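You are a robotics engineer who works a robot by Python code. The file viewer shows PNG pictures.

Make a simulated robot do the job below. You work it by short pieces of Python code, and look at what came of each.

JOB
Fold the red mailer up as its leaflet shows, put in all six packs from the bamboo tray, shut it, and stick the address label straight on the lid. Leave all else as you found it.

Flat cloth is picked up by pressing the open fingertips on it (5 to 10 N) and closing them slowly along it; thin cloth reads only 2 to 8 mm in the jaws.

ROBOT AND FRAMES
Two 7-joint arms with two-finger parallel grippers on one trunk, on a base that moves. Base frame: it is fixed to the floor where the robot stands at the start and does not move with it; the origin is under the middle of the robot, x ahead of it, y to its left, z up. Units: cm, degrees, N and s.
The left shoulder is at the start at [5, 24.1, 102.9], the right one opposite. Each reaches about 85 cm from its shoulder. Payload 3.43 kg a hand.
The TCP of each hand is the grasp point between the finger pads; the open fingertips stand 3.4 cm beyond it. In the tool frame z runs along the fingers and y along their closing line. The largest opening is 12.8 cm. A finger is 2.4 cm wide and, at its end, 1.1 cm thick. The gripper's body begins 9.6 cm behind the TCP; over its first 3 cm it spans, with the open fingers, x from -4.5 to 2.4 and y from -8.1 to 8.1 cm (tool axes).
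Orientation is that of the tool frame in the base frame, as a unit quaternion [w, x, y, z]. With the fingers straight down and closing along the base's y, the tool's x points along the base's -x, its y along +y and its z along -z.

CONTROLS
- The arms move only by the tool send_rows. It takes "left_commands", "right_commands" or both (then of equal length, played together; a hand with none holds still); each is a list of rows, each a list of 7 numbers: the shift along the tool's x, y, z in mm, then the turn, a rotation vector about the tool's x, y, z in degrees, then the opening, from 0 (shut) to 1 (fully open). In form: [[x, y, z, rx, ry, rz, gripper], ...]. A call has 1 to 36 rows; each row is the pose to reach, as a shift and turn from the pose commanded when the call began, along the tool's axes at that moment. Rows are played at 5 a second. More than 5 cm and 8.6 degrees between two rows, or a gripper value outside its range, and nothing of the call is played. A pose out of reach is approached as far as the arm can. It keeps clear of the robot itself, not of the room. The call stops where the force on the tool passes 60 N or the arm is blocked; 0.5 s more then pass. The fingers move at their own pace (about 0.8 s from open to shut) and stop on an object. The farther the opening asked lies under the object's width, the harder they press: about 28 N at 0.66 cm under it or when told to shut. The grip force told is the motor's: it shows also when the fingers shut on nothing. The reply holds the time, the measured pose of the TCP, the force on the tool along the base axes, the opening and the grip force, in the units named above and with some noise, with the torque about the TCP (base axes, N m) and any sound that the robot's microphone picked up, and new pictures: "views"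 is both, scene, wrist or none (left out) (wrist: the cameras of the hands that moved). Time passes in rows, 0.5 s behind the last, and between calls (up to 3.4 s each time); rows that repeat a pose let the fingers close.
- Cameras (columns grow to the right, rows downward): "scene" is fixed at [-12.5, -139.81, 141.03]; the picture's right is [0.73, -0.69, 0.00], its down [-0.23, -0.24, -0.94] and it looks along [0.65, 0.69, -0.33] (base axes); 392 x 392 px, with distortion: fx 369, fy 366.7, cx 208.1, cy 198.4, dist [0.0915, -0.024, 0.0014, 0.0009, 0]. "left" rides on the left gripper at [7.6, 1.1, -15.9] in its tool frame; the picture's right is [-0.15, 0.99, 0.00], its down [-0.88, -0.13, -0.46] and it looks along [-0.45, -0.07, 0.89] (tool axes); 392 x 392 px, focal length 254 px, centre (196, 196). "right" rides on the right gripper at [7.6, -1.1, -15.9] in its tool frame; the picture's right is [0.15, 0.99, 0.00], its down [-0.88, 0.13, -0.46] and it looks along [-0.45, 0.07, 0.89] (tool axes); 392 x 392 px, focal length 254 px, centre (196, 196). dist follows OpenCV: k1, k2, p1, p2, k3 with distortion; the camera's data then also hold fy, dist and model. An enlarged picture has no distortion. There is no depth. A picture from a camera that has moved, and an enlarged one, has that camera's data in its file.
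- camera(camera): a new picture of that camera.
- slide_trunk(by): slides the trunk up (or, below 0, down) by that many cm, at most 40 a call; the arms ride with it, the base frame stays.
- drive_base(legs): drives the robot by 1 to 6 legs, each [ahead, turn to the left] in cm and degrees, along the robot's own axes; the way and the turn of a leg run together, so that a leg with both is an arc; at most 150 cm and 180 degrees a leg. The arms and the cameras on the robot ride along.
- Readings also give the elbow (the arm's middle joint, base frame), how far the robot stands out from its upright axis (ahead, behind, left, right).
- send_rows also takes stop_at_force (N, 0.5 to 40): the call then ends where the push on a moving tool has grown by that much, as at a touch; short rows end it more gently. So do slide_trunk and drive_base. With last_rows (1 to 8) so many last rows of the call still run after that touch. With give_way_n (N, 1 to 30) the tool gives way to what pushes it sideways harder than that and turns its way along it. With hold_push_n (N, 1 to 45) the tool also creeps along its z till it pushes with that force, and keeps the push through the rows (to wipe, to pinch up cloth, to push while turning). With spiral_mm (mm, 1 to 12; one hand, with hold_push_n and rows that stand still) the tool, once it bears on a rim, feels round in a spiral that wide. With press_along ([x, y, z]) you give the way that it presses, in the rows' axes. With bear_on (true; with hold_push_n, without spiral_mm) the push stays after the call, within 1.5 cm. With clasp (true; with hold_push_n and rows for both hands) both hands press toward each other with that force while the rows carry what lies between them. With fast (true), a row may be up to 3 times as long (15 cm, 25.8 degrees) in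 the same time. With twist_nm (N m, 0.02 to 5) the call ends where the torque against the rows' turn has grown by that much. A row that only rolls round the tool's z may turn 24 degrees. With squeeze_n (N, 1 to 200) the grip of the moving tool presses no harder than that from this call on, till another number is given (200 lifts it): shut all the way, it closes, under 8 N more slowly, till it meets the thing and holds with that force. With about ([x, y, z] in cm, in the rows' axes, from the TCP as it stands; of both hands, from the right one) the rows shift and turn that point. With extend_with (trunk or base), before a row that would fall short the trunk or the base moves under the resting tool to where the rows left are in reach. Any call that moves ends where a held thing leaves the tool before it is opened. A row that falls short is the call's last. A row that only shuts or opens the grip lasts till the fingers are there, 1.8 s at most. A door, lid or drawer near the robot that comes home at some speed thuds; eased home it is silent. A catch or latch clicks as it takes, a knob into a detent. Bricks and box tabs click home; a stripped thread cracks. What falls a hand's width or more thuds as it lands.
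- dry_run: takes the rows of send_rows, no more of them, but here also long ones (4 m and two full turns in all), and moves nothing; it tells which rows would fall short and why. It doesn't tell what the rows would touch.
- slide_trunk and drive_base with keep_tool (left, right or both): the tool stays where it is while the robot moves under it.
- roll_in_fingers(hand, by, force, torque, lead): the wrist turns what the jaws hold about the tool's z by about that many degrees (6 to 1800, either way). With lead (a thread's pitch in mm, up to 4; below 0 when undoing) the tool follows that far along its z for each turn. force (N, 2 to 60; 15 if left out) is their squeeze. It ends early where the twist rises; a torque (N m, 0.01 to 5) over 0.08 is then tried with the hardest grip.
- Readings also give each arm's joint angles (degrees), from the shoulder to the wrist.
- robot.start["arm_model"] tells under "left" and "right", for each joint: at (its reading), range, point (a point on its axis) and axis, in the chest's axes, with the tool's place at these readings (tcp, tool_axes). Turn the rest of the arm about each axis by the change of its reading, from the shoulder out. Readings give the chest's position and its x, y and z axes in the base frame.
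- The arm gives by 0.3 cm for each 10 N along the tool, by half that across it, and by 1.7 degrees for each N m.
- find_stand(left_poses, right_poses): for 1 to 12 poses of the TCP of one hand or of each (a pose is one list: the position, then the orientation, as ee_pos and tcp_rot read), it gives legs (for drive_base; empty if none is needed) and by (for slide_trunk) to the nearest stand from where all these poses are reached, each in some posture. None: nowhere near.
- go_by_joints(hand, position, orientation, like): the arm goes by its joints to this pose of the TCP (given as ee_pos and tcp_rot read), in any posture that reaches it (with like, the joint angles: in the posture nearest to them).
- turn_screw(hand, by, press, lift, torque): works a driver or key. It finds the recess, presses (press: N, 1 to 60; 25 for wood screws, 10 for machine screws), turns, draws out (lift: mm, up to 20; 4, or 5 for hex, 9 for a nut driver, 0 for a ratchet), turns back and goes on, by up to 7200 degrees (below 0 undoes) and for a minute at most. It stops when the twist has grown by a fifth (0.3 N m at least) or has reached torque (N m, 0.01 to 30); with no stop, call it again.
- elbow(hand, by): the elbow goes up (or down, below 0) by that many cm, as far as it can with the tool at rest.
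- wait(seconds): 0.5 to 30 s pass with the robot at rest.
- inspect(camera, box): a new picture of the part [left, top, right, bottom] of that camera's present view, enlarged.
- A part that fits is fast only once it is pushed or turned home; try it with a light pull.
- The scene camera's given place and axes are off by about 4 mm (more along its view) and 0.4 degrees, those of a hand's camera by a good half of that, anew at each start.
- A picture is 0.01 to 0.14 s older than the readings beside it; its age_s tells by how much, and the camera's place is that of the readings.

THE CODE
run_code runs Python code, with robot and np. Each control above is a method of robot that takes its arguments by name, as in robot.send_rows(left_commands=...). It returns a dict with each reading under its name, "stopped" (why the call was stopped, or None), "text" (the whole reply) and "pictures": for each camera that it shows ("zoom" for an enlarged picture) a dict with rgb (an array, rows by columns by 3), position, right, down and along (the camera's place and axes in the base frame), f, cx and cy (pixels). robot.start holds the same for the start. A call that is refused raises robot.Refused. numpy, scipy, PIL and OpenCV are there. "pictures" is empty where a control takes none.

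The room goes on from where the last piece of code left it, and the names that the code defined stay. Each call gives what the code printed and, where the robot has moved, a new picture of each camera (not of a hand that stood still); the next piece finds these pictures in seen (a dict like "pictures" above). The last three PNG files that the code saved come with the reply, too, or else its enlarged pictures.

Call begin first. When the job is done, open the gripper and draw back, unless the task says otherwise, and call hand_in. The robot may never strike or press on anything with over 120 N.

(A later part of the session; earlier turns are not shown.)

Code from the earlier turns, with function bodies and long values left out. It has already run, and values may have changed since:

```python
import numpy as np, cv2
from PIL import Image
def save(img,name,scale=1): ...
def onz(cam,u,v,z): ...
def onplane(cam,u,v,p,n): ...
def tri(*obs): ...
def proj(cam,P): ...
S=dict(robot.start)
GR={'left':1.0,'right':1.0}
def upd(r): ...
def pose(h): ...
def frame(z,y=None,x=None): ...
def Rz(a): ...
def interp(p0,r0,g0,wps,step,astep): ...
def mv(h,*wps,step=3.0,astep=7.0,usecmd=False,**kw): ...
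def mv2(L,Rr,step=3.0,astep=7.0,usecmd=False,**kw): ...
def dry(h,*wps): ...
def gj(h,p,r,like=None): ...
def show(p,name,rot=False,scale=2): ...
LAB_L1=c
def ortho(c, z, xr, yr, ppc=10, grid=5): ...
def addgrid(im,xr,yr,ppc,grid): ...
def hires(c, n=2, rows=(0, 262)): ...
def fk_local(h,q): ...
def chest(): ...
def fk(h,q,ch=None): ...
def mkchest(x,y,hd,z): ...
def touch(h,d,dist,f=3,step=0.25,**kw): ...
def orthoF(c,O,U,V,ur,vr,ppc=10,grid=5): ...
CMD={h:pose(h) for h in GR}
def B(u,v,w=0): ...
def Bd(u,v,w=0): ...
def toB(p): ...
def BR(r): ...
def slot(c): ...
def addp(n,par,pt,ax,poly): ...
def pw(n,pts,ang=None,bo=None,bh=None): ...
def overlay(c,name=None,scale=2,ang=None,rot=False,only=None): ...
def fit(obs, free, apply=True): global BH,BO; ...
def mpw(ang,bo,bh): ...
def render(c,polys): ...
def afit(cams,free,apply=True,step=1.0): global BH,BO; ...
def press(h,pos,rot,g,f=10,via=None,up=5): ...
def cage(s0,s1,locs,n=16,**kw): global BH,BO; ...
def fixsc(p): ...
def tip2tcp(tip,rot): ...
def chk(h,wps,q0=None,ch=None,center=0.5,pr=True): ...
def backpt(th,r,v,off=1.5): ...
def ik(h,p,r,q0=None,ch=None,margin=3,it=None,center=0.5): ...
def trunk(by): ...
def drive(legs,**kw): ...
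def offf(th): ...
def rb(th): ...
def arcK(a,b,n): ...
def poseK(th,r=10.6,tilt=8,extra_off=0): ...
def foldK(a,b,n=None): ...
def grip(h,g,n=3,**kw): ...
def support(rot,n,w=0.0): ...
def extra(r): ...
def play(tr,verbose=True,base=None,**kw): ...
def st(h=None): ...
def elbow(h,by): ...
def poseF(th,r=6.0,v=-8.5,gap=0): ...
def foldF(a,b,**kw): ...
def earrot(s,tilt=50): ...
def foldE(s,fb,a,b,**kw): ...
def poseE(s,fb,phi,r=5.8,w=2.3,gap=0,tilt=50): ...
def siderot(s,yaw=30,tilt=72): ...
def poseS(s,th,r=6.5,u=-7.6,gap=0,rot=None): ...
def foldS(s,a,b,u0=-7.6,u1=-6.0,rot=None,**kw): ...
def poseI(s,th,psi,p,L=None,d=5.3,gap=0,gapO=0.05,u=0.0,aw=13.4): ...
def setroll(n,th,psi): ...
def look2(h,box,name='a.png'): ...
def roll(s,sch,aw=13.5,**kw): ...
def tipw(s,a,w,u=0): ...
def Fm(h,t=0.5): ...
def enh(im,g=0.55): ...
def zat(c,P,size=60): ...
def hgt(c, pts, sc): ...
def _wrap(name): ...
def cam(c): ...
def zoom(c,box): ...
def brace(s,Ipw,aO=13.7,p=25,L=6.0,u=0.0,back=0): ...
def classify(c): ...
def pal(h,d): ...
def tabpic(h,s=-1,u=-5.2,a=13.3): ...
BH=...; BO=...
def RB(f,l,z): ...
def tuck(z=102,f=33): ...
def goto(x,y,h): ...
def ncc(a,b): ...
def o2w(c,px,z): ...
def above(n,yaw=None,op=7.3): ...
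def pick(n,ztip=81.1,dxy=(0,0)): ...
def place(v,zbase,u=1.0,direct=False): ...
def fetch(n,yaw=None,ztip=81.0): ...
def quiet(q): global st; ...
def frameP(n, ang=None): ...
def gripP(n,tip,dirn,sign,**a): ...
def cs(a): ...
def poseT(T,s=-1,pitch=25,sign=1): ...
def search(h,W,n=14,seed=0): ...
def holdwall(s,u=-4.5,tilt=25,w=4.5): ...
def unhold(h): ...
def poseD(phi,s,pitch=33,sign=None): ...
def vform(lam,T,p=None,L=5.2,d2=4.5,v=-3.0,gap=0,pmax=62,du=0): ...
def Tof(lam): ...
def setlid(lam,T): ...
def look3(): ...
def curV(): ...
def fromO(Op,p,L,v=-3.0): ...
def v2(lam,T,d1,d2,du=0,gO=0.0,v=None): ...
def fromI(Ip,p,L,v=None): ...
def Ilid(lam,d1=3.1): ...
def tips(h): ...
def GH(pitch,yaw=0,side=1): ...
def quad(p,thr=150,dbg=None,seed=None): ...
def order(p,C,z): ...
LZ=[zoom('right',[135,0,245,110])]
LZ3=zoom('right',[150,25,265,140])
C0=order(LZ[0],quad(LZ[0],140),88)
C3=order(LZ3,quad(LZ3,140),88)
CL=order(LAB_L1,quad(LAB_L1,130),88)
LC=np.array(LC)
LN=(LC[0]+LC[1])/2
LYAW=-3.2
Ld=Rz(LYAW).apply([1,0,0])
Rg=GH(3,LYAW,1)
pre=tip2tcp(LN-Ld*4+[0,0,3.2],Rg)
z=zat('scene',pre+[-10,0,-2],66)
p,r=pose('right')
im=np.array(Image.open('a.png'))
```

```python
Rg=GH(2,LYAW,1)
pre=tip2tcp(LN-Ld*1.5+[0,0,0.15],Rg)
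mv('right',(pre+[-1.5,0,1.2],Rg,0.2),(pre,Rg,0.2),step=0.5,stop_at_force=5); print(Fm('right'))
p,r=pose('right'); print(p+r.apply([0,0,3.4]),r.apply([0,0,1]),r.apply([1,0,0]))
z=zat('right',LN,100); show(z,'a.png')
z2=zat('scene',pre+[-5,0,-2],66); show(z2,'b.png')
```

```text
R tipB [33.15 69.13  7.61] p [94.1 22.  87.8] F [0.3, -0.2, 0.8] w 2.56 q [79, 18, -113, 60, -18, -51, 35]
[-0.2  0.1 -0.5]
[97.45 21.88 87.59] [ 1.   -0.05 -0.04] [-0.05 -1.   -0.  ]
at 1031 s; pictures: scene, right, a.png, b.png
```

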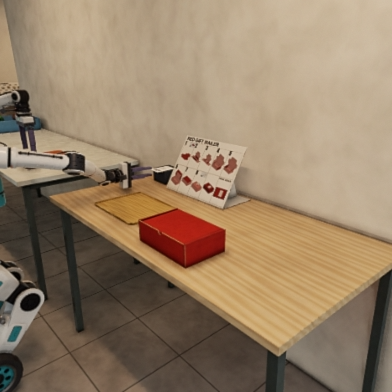

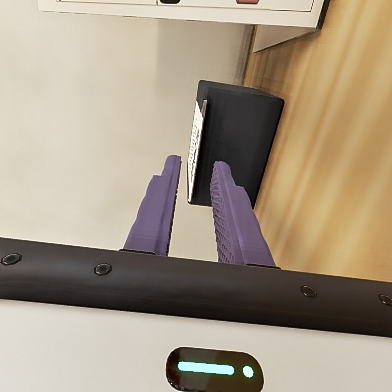

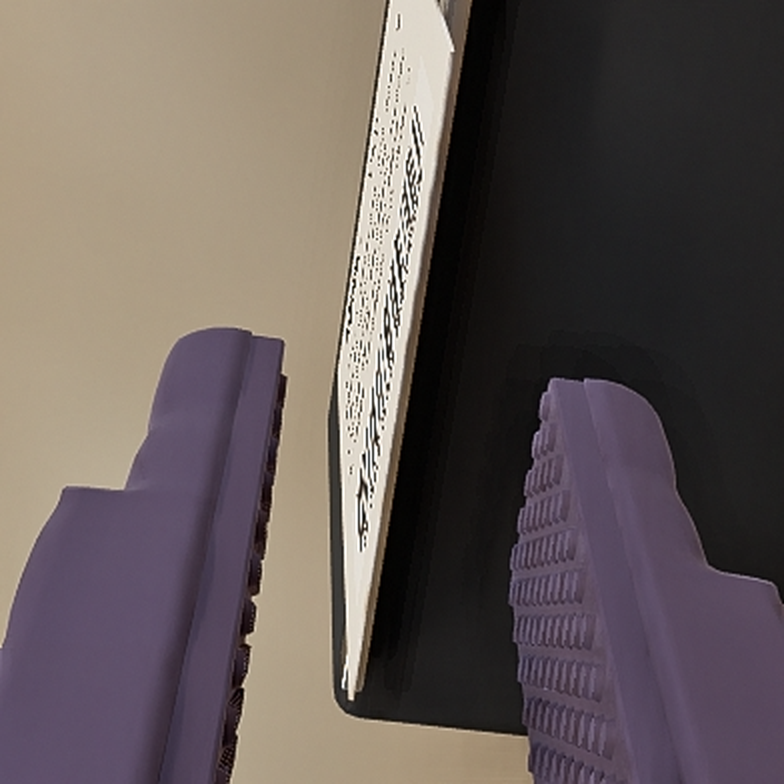

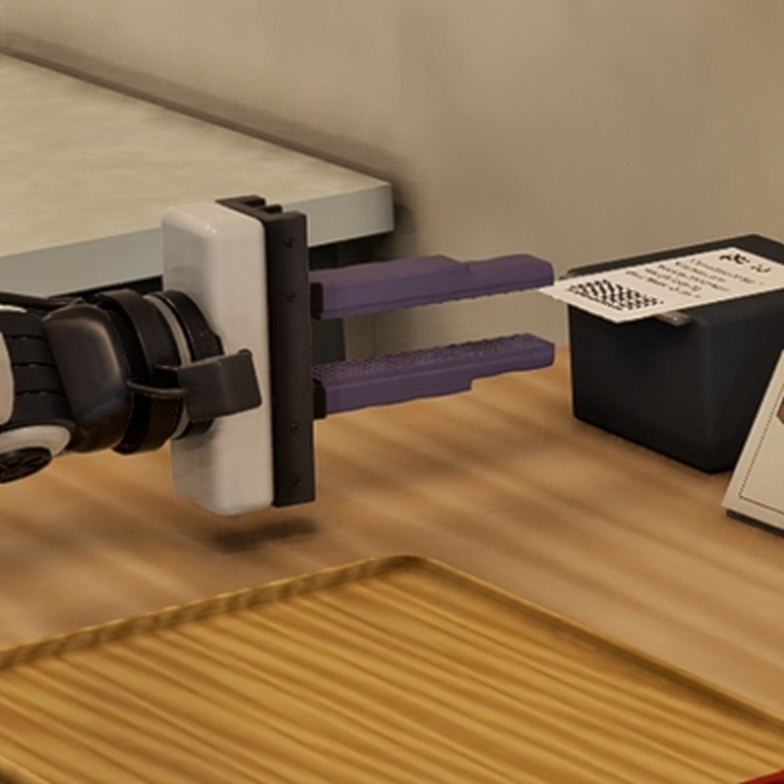

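```python
g=tip2tcp(LN+Ld*1.7+[0,-0.1,0.15],Rg)
mv('right',(g,Rg,0.2),step=0.5,stop_at_force=4,usecmd=True); print(Fm('right'))
z=zat('right',LN,110); show(z,'a.png')
grip('right',0.0,5,squeeze_n=25); print(Fm('right'),S['right_width'],S['right_finger_force'],S['right_wrist_torque'])
z=zat('right',LN,110); show(z,'b.png')
z2=zat('scene',g+[0,0,-2],66); show(z2,'c.png')
```

```text
R tipB [36.4  68.86  7.36] p [97.3 21.7 87.5] F [-0.3, -0.7, 0.5] w 2.56 q [77, 12, -112, 45, -20, -42, 38]
[-0.5 -0.2 -0.8]
R tipB [36.39 68.83  7.45] p [97.3 21.7 87.6] F [0.1, -0.9, 0.7] w 0.08 q [77, 12, -112, 44, -20, -43, 38]
[ 1.2 -1.4  1.4] 0.08 2.2 [0.0, -0.07, -0.02]
at 1040 s; pictures: scene, right, a.png, b.png, c.png
```

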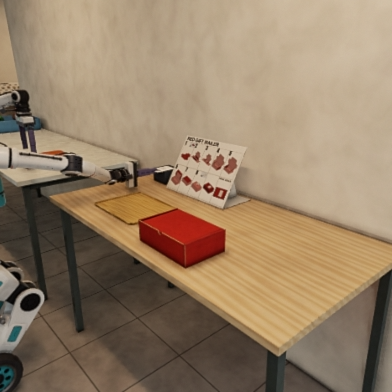

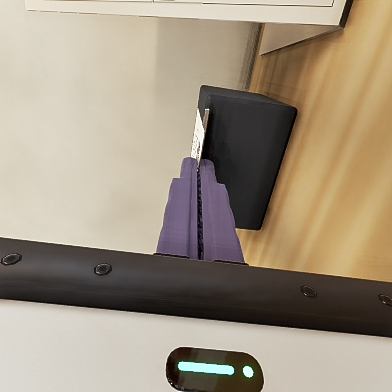

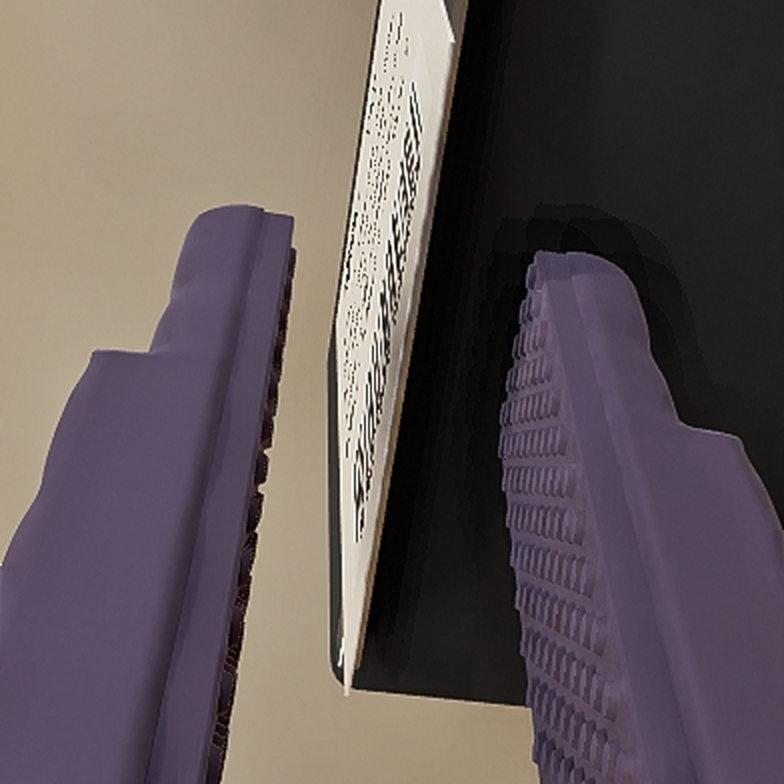

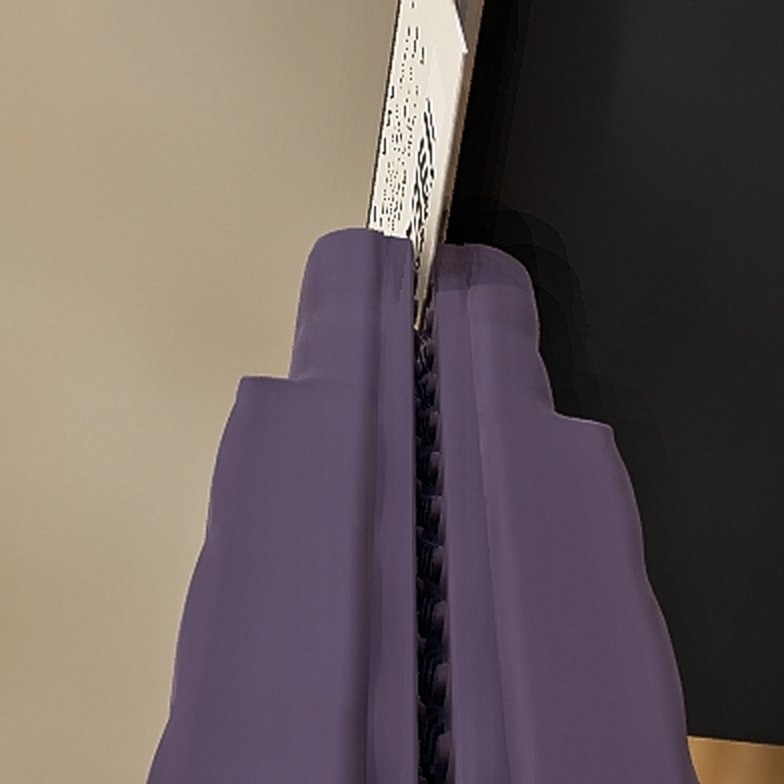

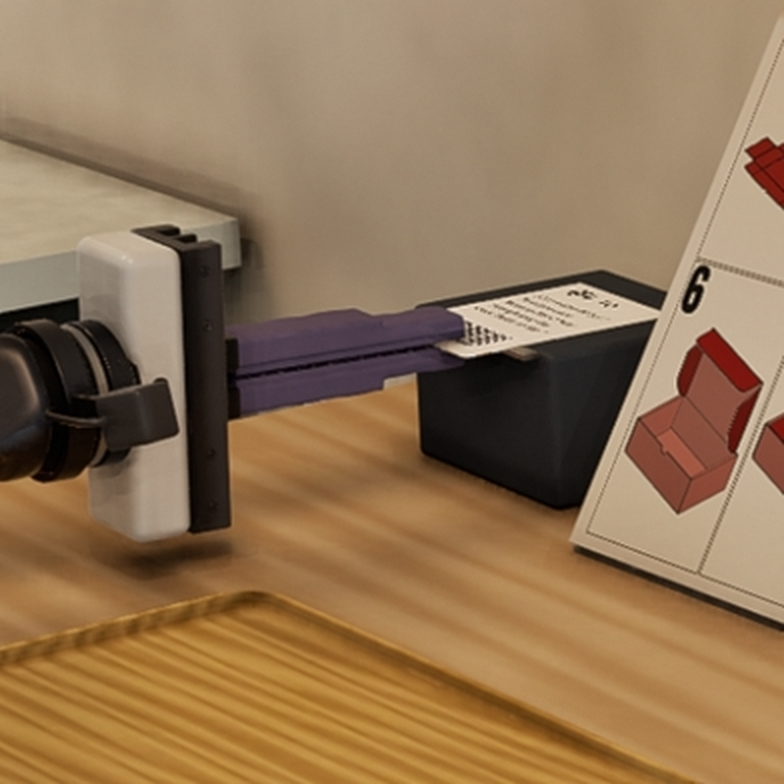

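```python
print(Fm('right',1),S['right_width'],S['right_finger_force'])
if S['right_finger_force']<15:
    grip('right',0.0,5,squeeze_n=200); print(Fm('right',1),S['right_width'],S['right_finger_force'])
print(S['text'][:900])
```

```text
[ 0.5 -0.1  1.1] 0.08 1.9
R tipB [36.39 68.83  7.45] p [97.3 21.7 87.6] F [0.3, -0.5, 2.4] w 0.08 q [77, 12, -112, 44, -20, -43, 38]
[-0.6  0.   1.6] 0.08 2.1
clock: 1043.4
left_ee_pos: [51.17, 60.71, 102.2]
left_tcp_rot: [-0.002, 0.03, 1.0, 0.001]
left_force: [-0.2, 0.5, -0.1]
left_mean force: [-0.05, -0.11, 0.09]
left_wrist_torque: [0.0, 0.0, 0.0]
left_width: 12.77
left_finger_force: 0.0
left_joint angles: [114.1, 54.2, -85.0, 117.8, 114.8, -104.7, 64.2]
left_elbow: [38.61, 86.69, 117.54]
right_ee_pos: [97.29, 21.68, 87.55]
right_tcp_rot: [0.478, -0.491, 0.523, -0.507]
right_force: [-0.6, 0.0, 1.6]
right_mean force: [0.17, -0.4, 0.82]
right_wrist_torque: [-0.03, -0.02, -0.01]
right_width: 0.08
right_finger_force: 2.1
right_joint angles: [76.6, 11.5, -111.8, 44.5, -20.4, -43.2, 38.3]
right_elbow: [50.31, 9.82, 101.14]
trunk travel left (down, up): [-26.2, 13.9]
robot x, y, heading: [14.87, 38.31, -0.1]
stands out: [85.4, 28.0, 54.2, 35.7]
chest position: [15.43, 38.41, 109.18]
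chest axes: [[1.0, -0.0028, 0.0001], [0.0028, 1.0, 0.0], [-0.0001,
at 1043 s; pictures: scene
```

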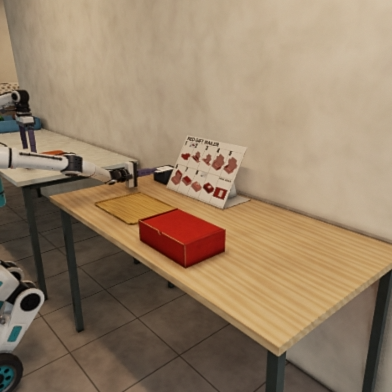

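```python
print(GR)
r=upd(robot.send_rows(right_commands=[[0,0,0,0,0,0,0]]*5,views='none'))
print(extra(r),S['right_width'],S['right_finger_force'])
```

```text
{'left': 1.0, 'right': 0.0}
 0.08 1.9
at 1045 s; pictures: scene
```

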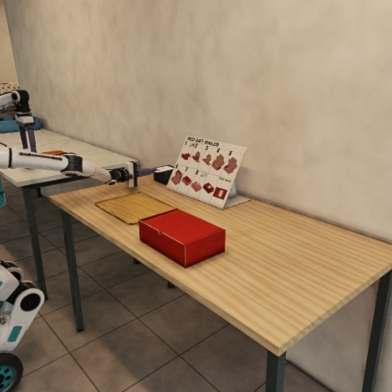

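```python
grip('left',0.0,8); print(Fm('left',1),S['left_width'],S['left_finger_force'])
grip('left',0.0,4,squeeze_n=200); print(Fm('left',1),S['left_width'],S['left_finger_force'], S['right_width'],S['right_finger_force'])
```

```text
L tipB [-14.25 106.66  18.81] p [ 51.1  60.7 102.2] F [-0.9, 0.6, 0.7] w 0.01 q [114, 54, -85, 118, 115, -105, 64]
[0.  0.  0.3] 0.01 14.6
L tipB [-14.25 106.66  18.81] p [ 51.1  60.7 102.2] F [-0.4, -0.8, -0.2] w 0.01 q [114, 54, -85, 118, 115, -105, 64]
[ 0.8  0.6 -0.5] 0.01 15.2 0.08 1.7
at 1053 s; pictures: scene, left
```

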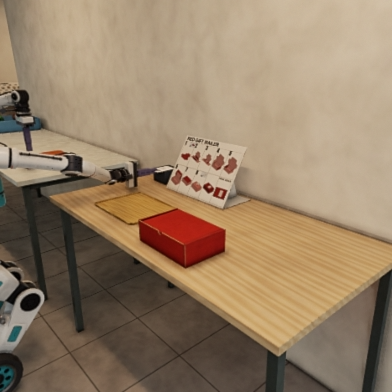

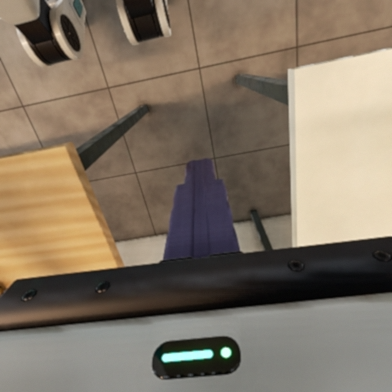

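```python
p,r=CMD['right']
mv('right',(p+[0,0,0.6]-Ld*0.3,r),step=0.15,usecmd=True,stop_at_force=5); print(Fm('right'),S['right_mean force'],S['right_width'],S['right_finger_force'])
z=zat('right',LN+[2,0,0],110); show(z,'a.png')
z2=zat('scene',g+[5,0,-2],66); show(z2,'b.png')
```

```text
R tipB [36.01 69.    8.17] p [96.9 21.9 88.3] F [-0.2, 0.2, -0.3] w 0.03 q [78, 13, -112, 47, -19, -44, 37]
[-0.7  1.1  0. ] [0.28, 0.16, -0.02] 0.03 1.0
at 1055 s; pictures: scene, right, a.png, b.png
```

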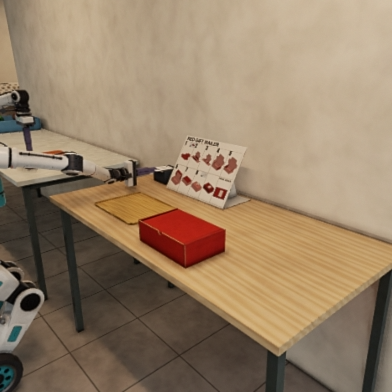

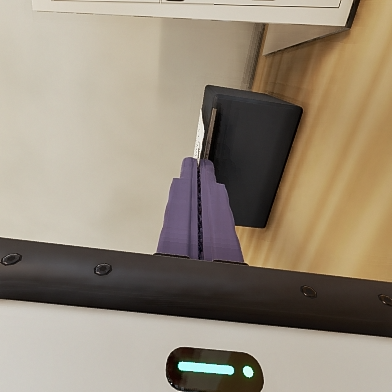

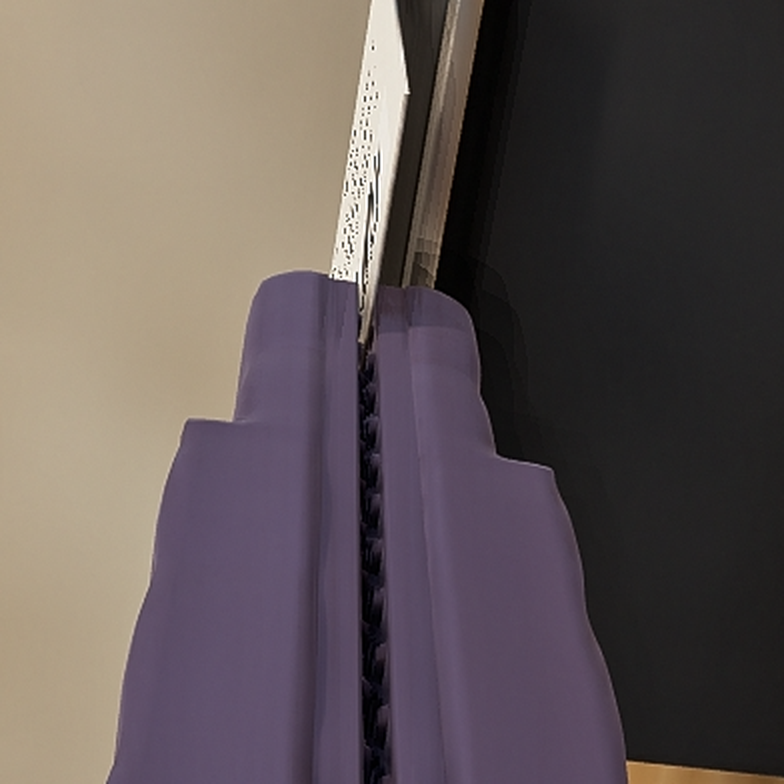

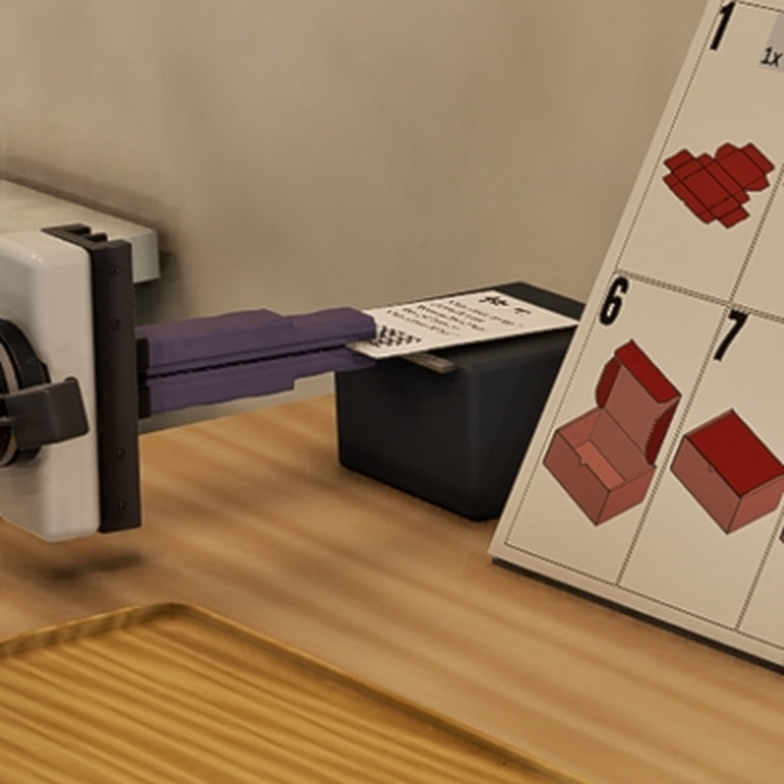

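```python
p,r=CMD['right']
mv('right',(p+[0,0,3]-Ld*1.0,r),step=0.3,usecmd=True,stop_at_force=5); print(Fm('right',1),S['right_mean force'],S['right_width'],S['right_finger_force'])
p,r=pose('right')
z=zat('right',p+r.apply([0,0,5]),110); show(z,'a.png')
z2=zat('scene',p+[5,0,-2],66); show(z2,'b.png')
```

```text
R tipB [35.07 68.91 11.08] p [96.  21.8 91.2] F [-0.2, 0.7, -0.2] w 0.03 q [83, 17, -114, 58, -13, -48, 33]
[ 0.5 -0.1  0. ] [-0.2, 0.02, -0.08] 0.03 1.0
at 1059 s; pictures: scene, right, a.png, b.png
```

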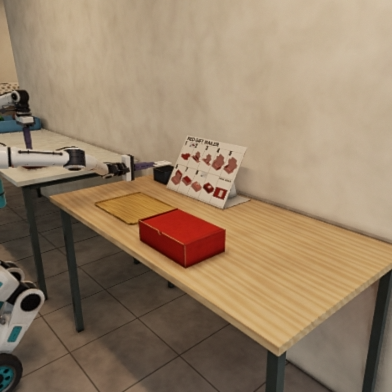

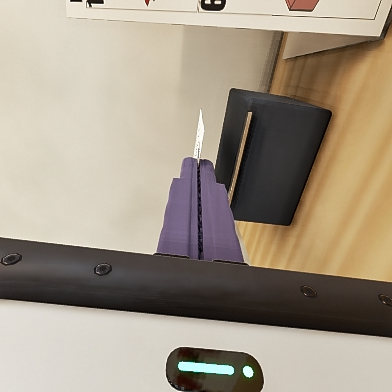

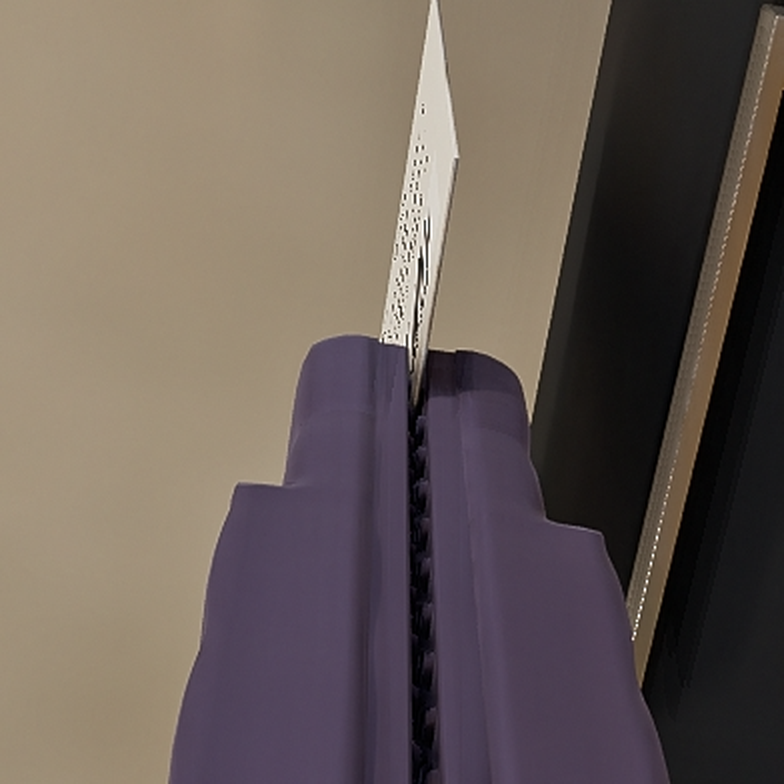

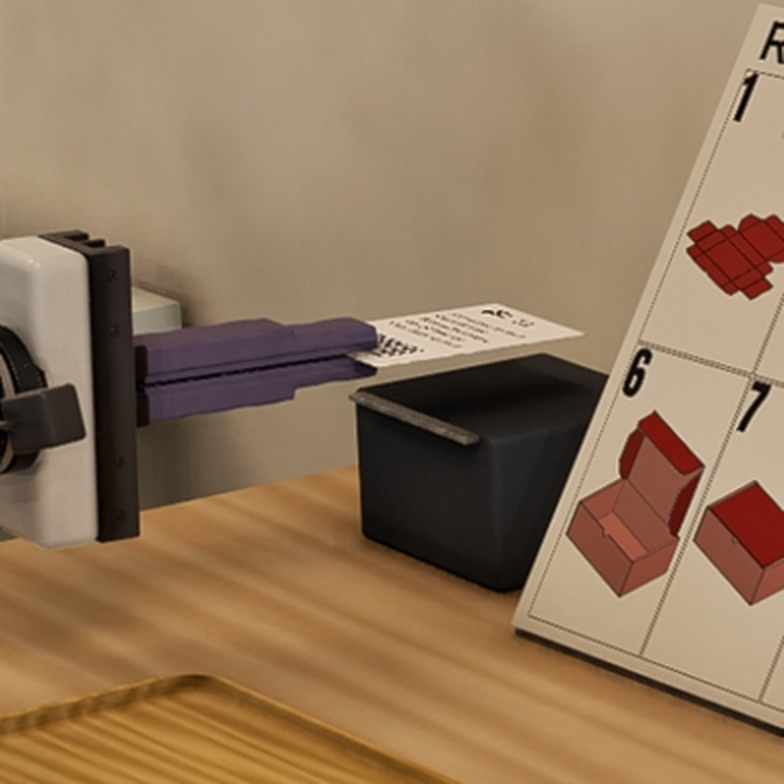

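```python
print(BO,BH)
Rh=GH(11,BH,1); ph=tip2tcp(B(-4,-2,10.45),Rh)
def PL(pitch,yaw):  # left hand, camera toward robot side
    p=np.radians(pitch); return Rz(yaw)*frame([np.cos(p),0,-np.sin(p)],y=[0,1,0])
for xb,yb,hh in [(0,-30,0),(0,-36,0),(3,-30,0),(5,-25,-15),(8,-20,-25),(-3,-36,0)]:
    ch=(np.array([xb+.5,yb,109.1]),Rz(hh).as_matrix())
    print('stand',xb,yb,hh)
    chk('right',[(ph+[0,0,8],GH(2,BH,1)),(ph,Rh),(ph+[-5,0,1],Rh)],ch=ch)
    Rp=PL(60,-40)
    chk('left',[(tip2tcp(B(4.7,-2,8.7),Rp)+[-3,2,10],Rp),(tip2tcp(B(4.7,-2,8.7),Rp),Rp)],ch=ch)
```

```text
[ 62.38 -46.31  80.  ] -1.5971894326406577
stand 0 -30 0
[ 55.  -48.1  99.1] [  87   49 -108  132  -14  -87   13] OK elb [ 27. -76. 107.]
[ 55.  -48.1  91.1] [  76   48 -105  128  -13  -83   13] OK elb [ 27. -76. 103.]
[ 50.  -48.1  92.1] [  70   51 -101  138  -17  -90    8] OK elb [ 25. -77. 102.]
[ 62.7 -45.4 101.6] [105 -15 -90  36  95 -70  13] OK elb [ 34. -16. 117.]
[ 65.7 -47.4  91.6] [ 93 -20 -90  27  88 -61   8] FAIL 0.6 1.8 elb [ 34. -18. 111.]
stand 0 -36 0
[ 55.  -48.1  99.1] [  87   36 -107  128  -11  -95   13] OK elb [ 32. -77. 107.]
[ 55.  -48.1  91.1] [  76   36 -104  124  -11  -91   12] OK elb [ 31. -77. 102.]
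[ 50.  -48.1  92.1] [  69   37 -100  133  -15  -99    6] OK elb [ 30. -77. 100.]
[ 62.7 -45.4 101.6] [104  -1 -89  54  93 -70  17] OK elb [ 35. -14. 117.]
[ 65.7 -47.4  91.6] [ 93  -8 -90  42  87 -63  11] OK elb [ 36. -18. 111.]
stand 3 -30 0
[ 55.  -48.1  99.1] [  85   50 -108  138  -16  -91   12] OK elb [ 30. -77. 107.]
[ 55.  -48.1  91.1] [  74   50 -105  133  -16  -87   12] OK elb [ 29. -77. 103.]
[ 50.  -48.1  92.1] [ 62  51 -97 141 -24 -94   4] FAIL 0.7 1.3 elb [ 27. -77.  99.]
[ 62.7 -45.4 101.6] [106  -9 -90  51  92 -70  22] OK elb [ 38. -13. 117.]
[ 65.7 -47.4  91.6] [ 94 -16 -91  38  86 -63  16] OK elb [ 38. -17. 111.]
stand 5 -25 -15
[ 55.  -48.1  99.1] [  88   43 -109  131  -16  -76   14] OK elb [ 22. -75. 108.]
[ 55.  -48.1  91.1] [  78   43 -107  127  -15  -73   12] OK elb [ 22. -75. 104.]
[ 50.  -48.1  92.1] [  73   48 -103  137  -18  -78    7] OK elb [ 19. -76. 102.]
[ 62.7 -45.4 101.6] [107   7 -91  69  87 -73  40] OK elb [ 46.  -9. 118.]
[ 65.7 -47.4  91.6] [ 96   3 -94  61  79 -65  38] OK elb [ 46. -12. 112.]
stand 8 -20 -25
[ 55.  -48.1  99.1] [  89   43 -109  128  -18  -64   16] OK elb [ 16. -72. 108.]
[ 55.  -48.1  91.1] [  80   42 -108  124  -16  -61   12] OK elb [ 16. -72. 104.]
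[ 50.  -48.1  92.1] [  76   49 -105  135  -18  -64    7] OK elb [ 12. -73. 103.]
[ 62.7 -45.4 101.6] [108  13 -92  78  84 -76  52] OK elb [ 52.  -8. 119.]
[ 65.7 -47.4  91.6] [ 97  10 -96  71  75 -68  51] OK elb [ 52. -10. 113.]
stand -3 -36 0
[ 55.  -48.1  99.1] [  88   35 -107  122   -9  -90   14] OK elb [ 29. -76. 108.]
[ 55.  -48.1  91.1] [  78   35 -104  118   -9  -86   13] OK elb [ 28. -76. 103.]
[ 50.  -48.1  92.1] [  73   37 -100  128  -12  -94    8] OK elb [ 27. -77. 101.]
[ 62.7 -45.4 101.6] [104  -7 -89  39  95 -70   7] OK elb [ 32. -18. 116.]
[ 65.7 -47.4  91.6] [ 93 -20 -87  15  92 -63  -6] OK elb [ 31. -24. 111.]
at 1059 s; pictures: none, as the robot has not moved
```

```python
p,r=CMD['right']
mv('right',(p+[-10,0,6],r),(RB(57,-12,101),GH(2,0,1)),step=1.2,usecmd=True); print(Fm('right',0.5),S['right_width'],S['right_finger_force'])
p,r=pose('right')
z=zat('right',p+r.apply([0,0,5]),110); show(z,'a.png')
z2=zat('scene',p+[5,0,-2],66); show(z2,'b.png')
```

```text
R tipB [10.85 72.81 20.73] p [ 71.9  26.2 100.9] F [0.3, -0.7, -0.2] w 0.03 q [94, 36, -111, 126, -6, -90, 17]
[-0.2  0.4  0. ] 0.03 0.8
at 1064 s; pictures: scene, right, a.png, b.png
```

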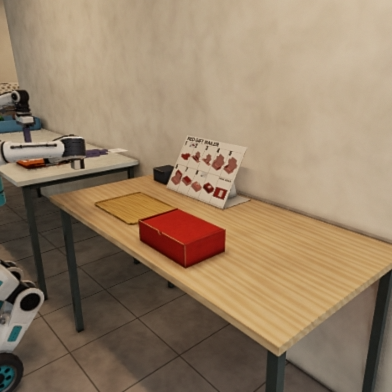

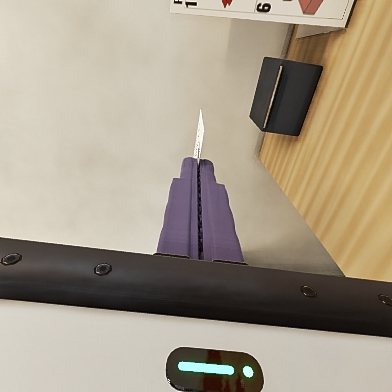

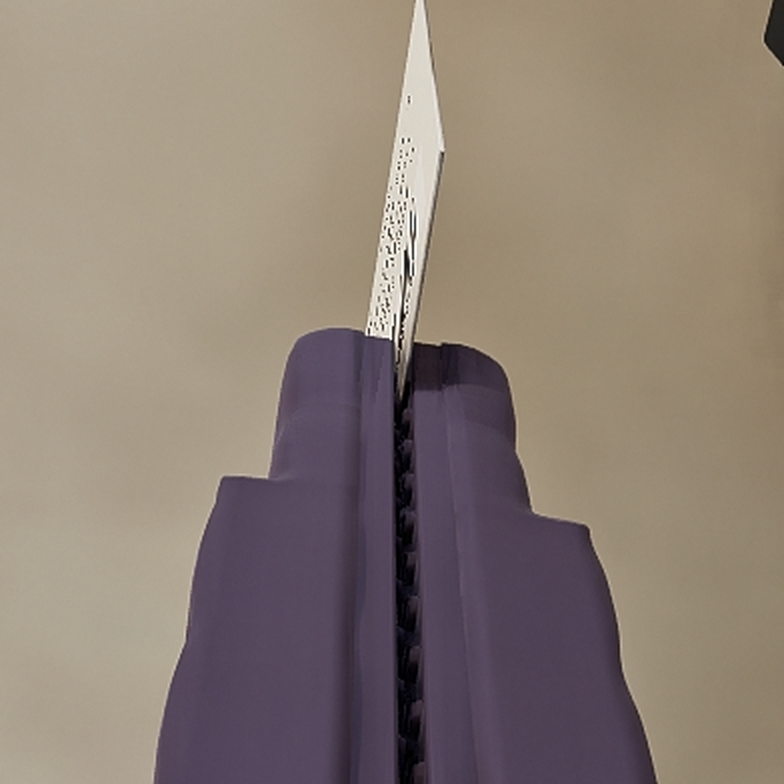

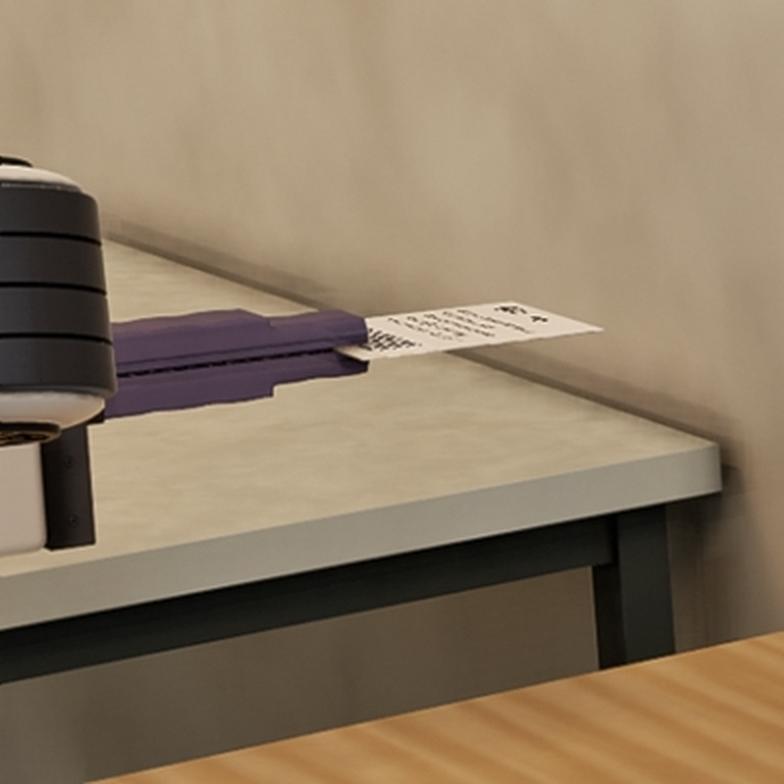

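```python
drive([[-11,0]]); print(S['right_width'],S['right_finger_force'])
goto(4,-25,-18); print(S['right_width'],S['right_finger_force'])
p,r=pose('right'); st('right')
z=zat('right',p+r.apply([0,0,5]),110); show(z,'a.png')
```

```text
[4.53, 38.53, -0.2] [4.63, 38.47, 109.61]
0.03 1.5
 [3.38, -24.05, -19.2] [3.51, -24.1, 109.67]
0.03 1.6
R tipB [-6.22 -9.07 20.9 ] p [ 52.7 -54.1 101. ] F [-0.3, -0.3, 0.4] w 0.03 q [94, 36, -111, 126, -6, -90, 17]
at 1077 s; pictures: scene, right, left, a.png
```

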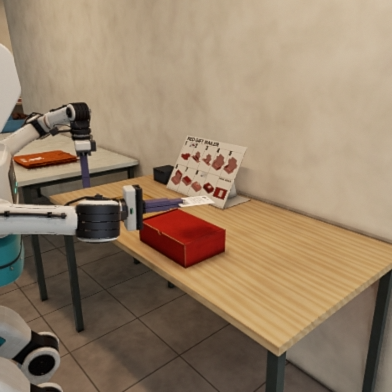

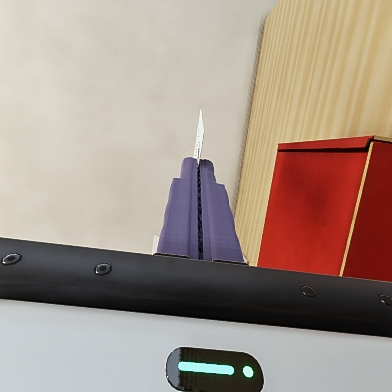

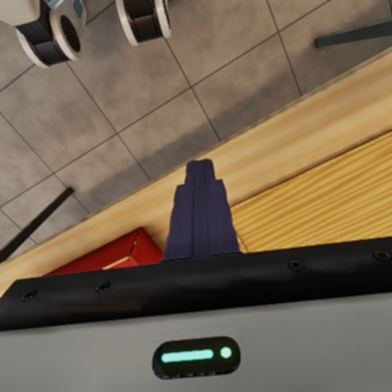

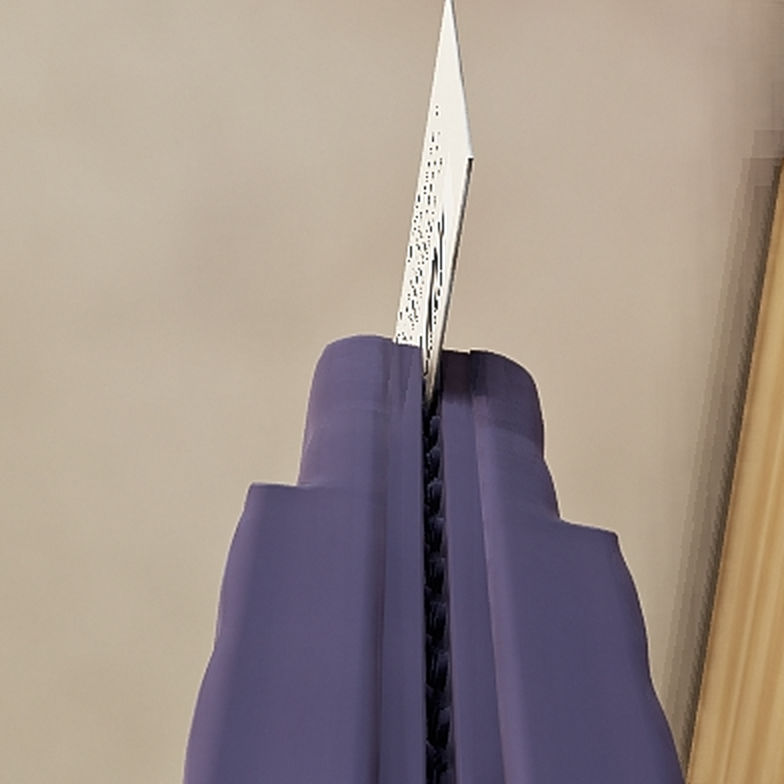

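```python
Rh=GH(8,BH,1); ph=tip2tcp(B(-4,-2,13),Rh)
mv('right',(ph+[0,0,5],GH(4,BH,1)),(ph,Rh),step=1.2,astep=4)
def lookL(P,D,pitch,yaw):
    r=PL(pitch,yaw); c=np.array(P)-r.apply([0,0,D]); return c-r.apply([7.6,1.1,-15.9]),r
w=lookL(B(0,-1,8.6)+[1,0,0],38,62,-30); print(w[0]); chk('left',[w])
dry('left',(RB(45,15,110),PL(75,-22)),w)
mv('left',(RB(45,15,110),PL(75,-22),1.0),w); Fm('left')
VL1=hires('left',2); show(VL1,'a.png',rot=True,scale=1)
```

```text
R tipB [-3.95 -1.97 13.05] p [ 55.  -48.1  93.5] F [-0.1, 0.0, -0.5] w 0.03 q [90, 35, -116, 120, -13, -69, 21]
[ 59.63 -46.43 111.68]
[ 59.6 -46.4 111.7] [118   1 -90  55  93 -86  45] OK elb [ 42. -13. 124.]
every row is in reach
L tipB [-1.14 -0.89 28.63] p [ 59.8 -46.4 111.6] F [-0.1, 0.1, -0.1] w 12.77 q [115, 1, -86, 55, 89, -88, 45]
at 1084 s; pictures: scene, right, left, a.png
```

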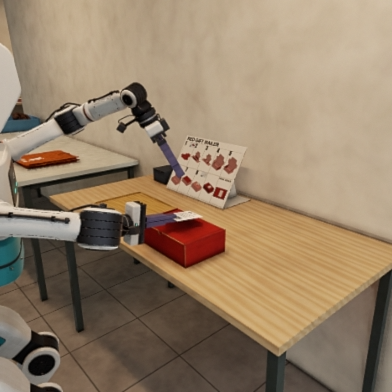

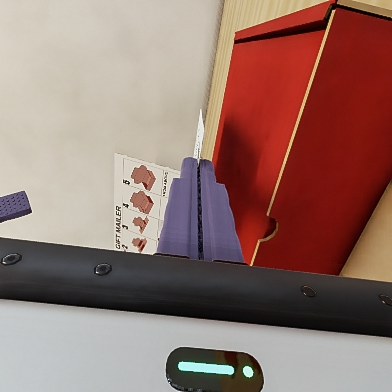

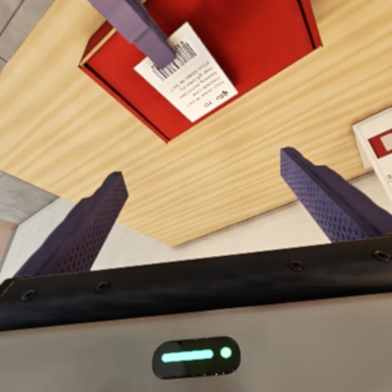

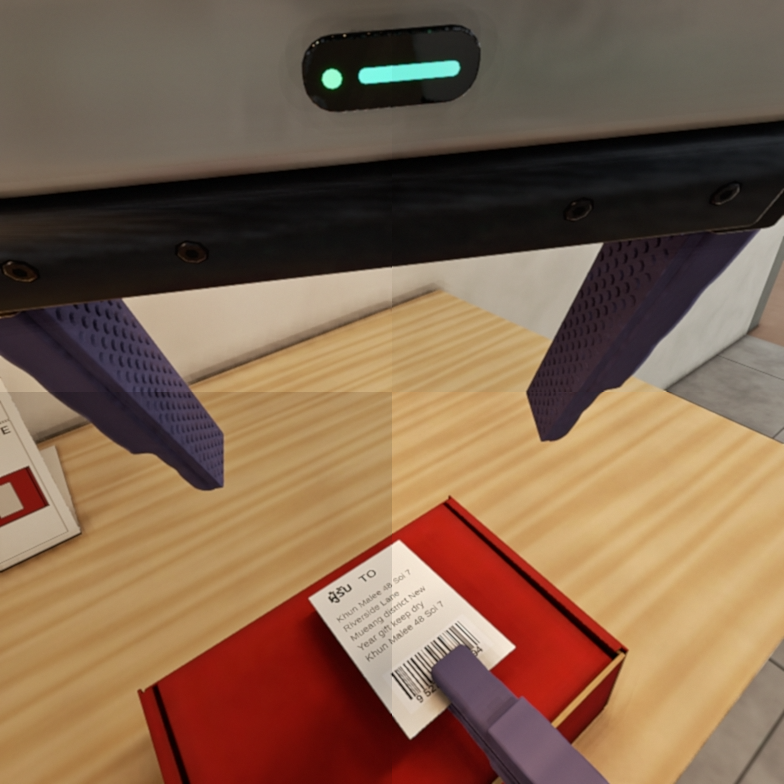

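```python
w=lookL(B(-3,3,8.6),38,68,-28); print(w[0]); chk('left',[w])
mv('left',w); Fm('left')
VL2=hires('left',3,rows=(0,135)); 
show(VL2['rgb'][:700],'a.png',rot=True,scale=1)
save(ortho(VL2,88.7,(50,75),(-63,-30),ppc=24,grid=2),'b.png')
```

```text
[ 57.86 -43.62 111.94]
[ 57.9 -43.6 111.9] [117   3 -87  57  95 -93  46] OK elb [ 42. -12. 124.]
L tipB [-3.57  1.98 28.84] p [ 57.7 -43.6 112. ] F [0.5, 0.0, -0.4] w 12.77 q [116, 3, -84, 58, 92, -94, 47]
at 1085 s; pictures: scene, left, a.png, b.png
```

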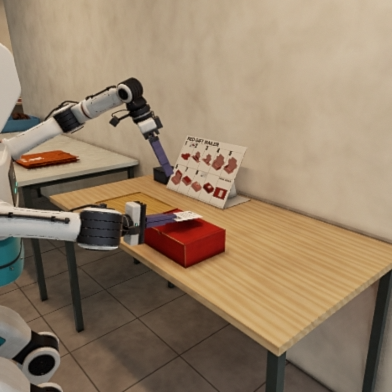

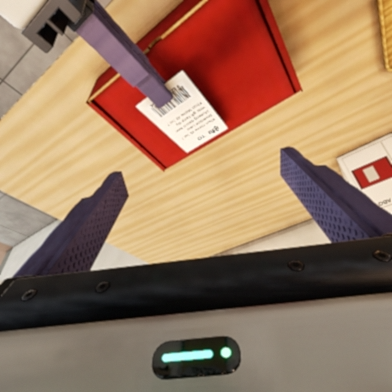

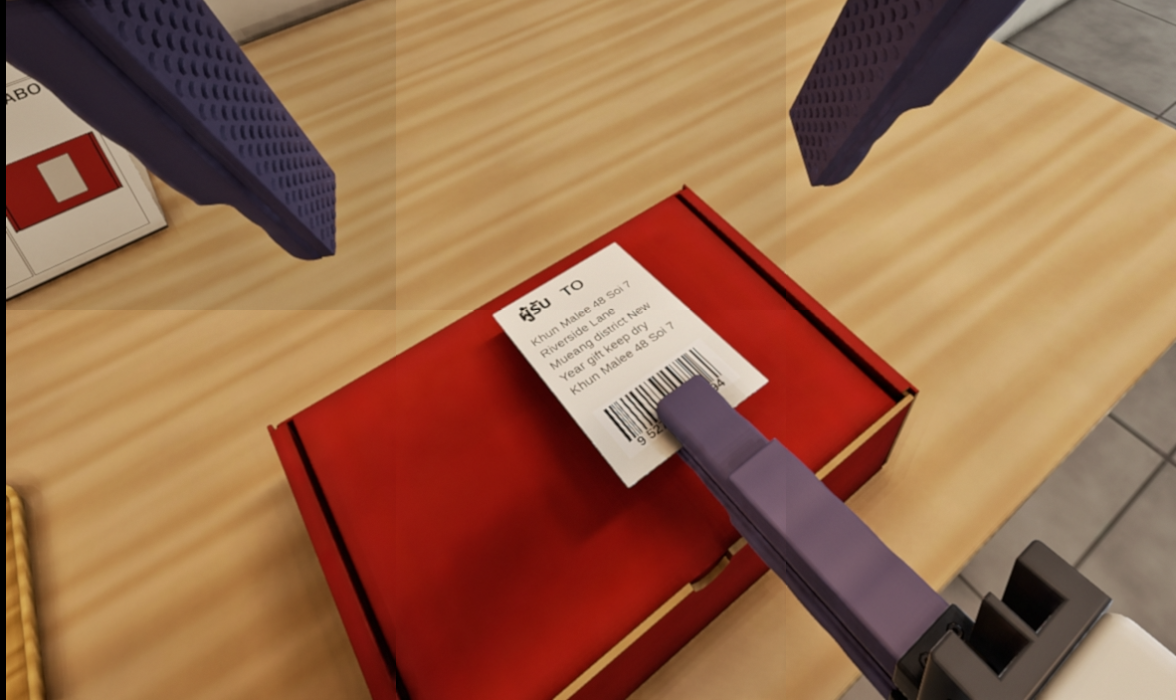

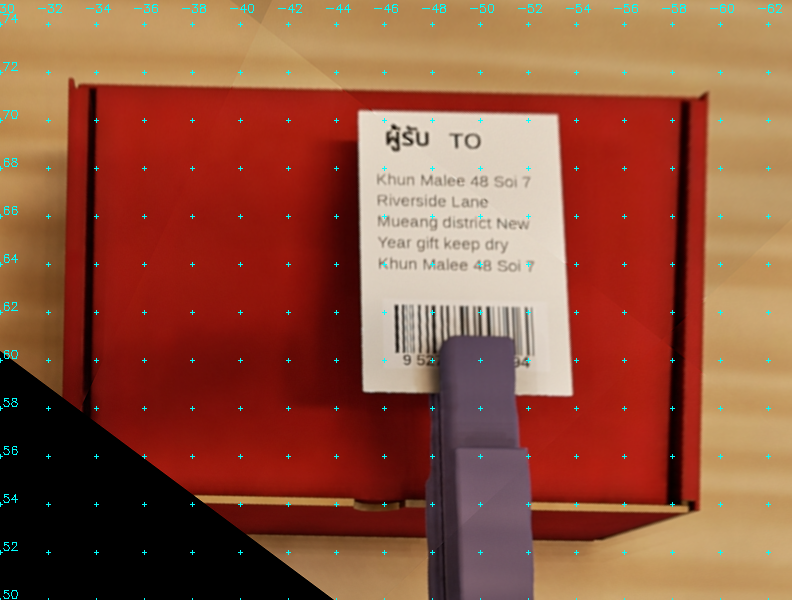

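```python
def labpos(V,seedP,thr=150,plane=None):
    p,r=pose('right')
    P0,n=plane or (p,r.apply([0,1,0]))
    C=quad(V,thr,seed=proj(V,seedP)[0]); C=order(V,C,seedP[2])
    W=np.array([onplane(V,u,v,P0,n) for u,v in C]); return W
BO=np.array([62.7,-46.0,80.]); BH=-1.2
p,r=pose('right'); seedP=p+r.apply([0,0,9])
def rep(W):
    Wb=np.array([toB(w) for w in W]); print(Wb.round(2))
    a=[np.degrees(np.arctan2(*(Wb[j]-Wb[i])[[1,0]])) for i,j in((0,2),(1,3))]+[np.degrees(np.arctan2(*(Wb[i]-Wb[j])[[1,0]]))-90 for i,j in((0,1),(2,3))]
    print('centre',Wb.mean(0).round(2),'yaw',np.round(a,2),'size',[round(float(np.linalg.norm(W[i]-W[j])),2) for i,j in((0,1),(2,3),(0,2),(1,3))]); return Wb
for V in (VL1,VL2):
    W=labpos(V,seedP); rep(W); print('tool',r.inv().apply(W-p).round(2))
# leaflet target again
Q=np.array([[183,177],[654,250],[635,584],[144,504]])/2; Lq=np.array([[380,264],[515,285],[499,501],[361,477]])/2
Hm=cv2.getPerspectiveTransform(Q.astype(np.float32),np.float32([[8.8,13.3],[8.8,-13.3],[-8.8,-13.3],[-8.8,13.3]]))
print(cv2.perspectiveTransform(Lq[None].astype(np.float32),Hm)[0], cv2.perspectiveTransform(Lq[None].astype(np.float32),Hm)[0].mean(0))
```

```text
[[-5.64  1.89 13.24]
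 [-5.67 -5.7  13.24]
 [ 5.59  1.91 11.62]
 [ 5.59 -5.71 11.62]]
centre [-0.03 -1.9  12.43] yaw [ 0.12 -0.   -0.23  0.  ] size [7.59, 7.61, 11.35, 11.38]
tool [[-4.17 -0.    2.02]
 [ 3.43  0.    2.02]
 [-4.24  0.   13.37]
 [ 3.38  0.   13.4 ]]
[[-5.55  1.86 13.23]
 [-5.56 -5.71 13.23]
 [ 5.7   1.9  11.6 ]
 [ 5.69 -5.71 11.61]]
centre [ 0.07 -1.92 12.42] yaw [ 0.19  0.   -0.11 -0.09] size [7.57, 7.61, 11.36, 11.37]
tool [[-4.14  0.    2.11]
 [ 3.43 -0.    2.13]
 [-4.22  0.   13.48]
 [ 3.38 -0.   13.49]]
[[ 5.73  1.81]
 [ 5.73 -5.75]
 [-5.72 -5.75]
 [-5.63  1.78]] [ 0.02 -1.98]
at 1085 s; pictures: none, as the robot has not moved
```

```python
p,r=pose('right'); tipnow=toB(p+r.apply([0,0,3.4])); print(tipnow, np.degrees(np.arctan2(*r.apply([0,0,1])[[1,0]])), r.apply([1,0,0]))
pc,rc=CMD['right']; tipc=toB(pc+rc.apply([0,0,3.4])); print(tipc)
Rh=GH(10,-1.6,1)
tp=B(tipc[0]+(-4.2-tipnow[0]),tipc[1]-0.05,10.7)
mv('right',(tip2tcp(tp+[0,0,0.8],Rh),Rh),(tip2tcp(tp,Rh),Rh,None,4),step=0.5,usecmd=True,stop_at_force=3); Fm('right')
p,r=pose('right'); print('far edge',toB(p+r.apply([-4.2,0,13.45])),toB(p+r.apply([3.4,0,13.45])))
z=zat('right',p+r.apply([0,0,5]),130); show(z,'a.png')
z2=zat('scene',B(-2,-2,9),66); show(z2,'b.png')
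Rp=PL(75,-25); chk('left',[(tip2tcp(B(4.7,-2,12),Rp),Rp),(tip2tcp(B(4.7,-2,8.7),Rp),Rp)])
```

```text
[-4.29 -2.28 13.05] -1.4391861314817482 [-0.03 -1.    0.  ]
[-4.32 -2.29 13.  ]
R tipB [-4.2  -2.3  10.58] p [ 55.1 -48.1  91.2] F [0.4, -0.4, -0.1] w 0.03 q [88, 34, -117, 118, -14, -68, 21]
far edge [5.73 1.83 8.85] [ 5.69 -5.77  8.87]
[ 66.6 -47.7  95.3] [ 98 -20 -87   8  85 -82  22] FAIL 0.5 1.7 elb [ 39. -24. 114.]
[ 66.6 -47.7  92. ] [ 95 -20 -86   8  82 -80  23] FAIL 0.3 1.1 elb [ 39. -24. 112.]
at 1087 s; pictures: scene, right, a.png, b.png
```

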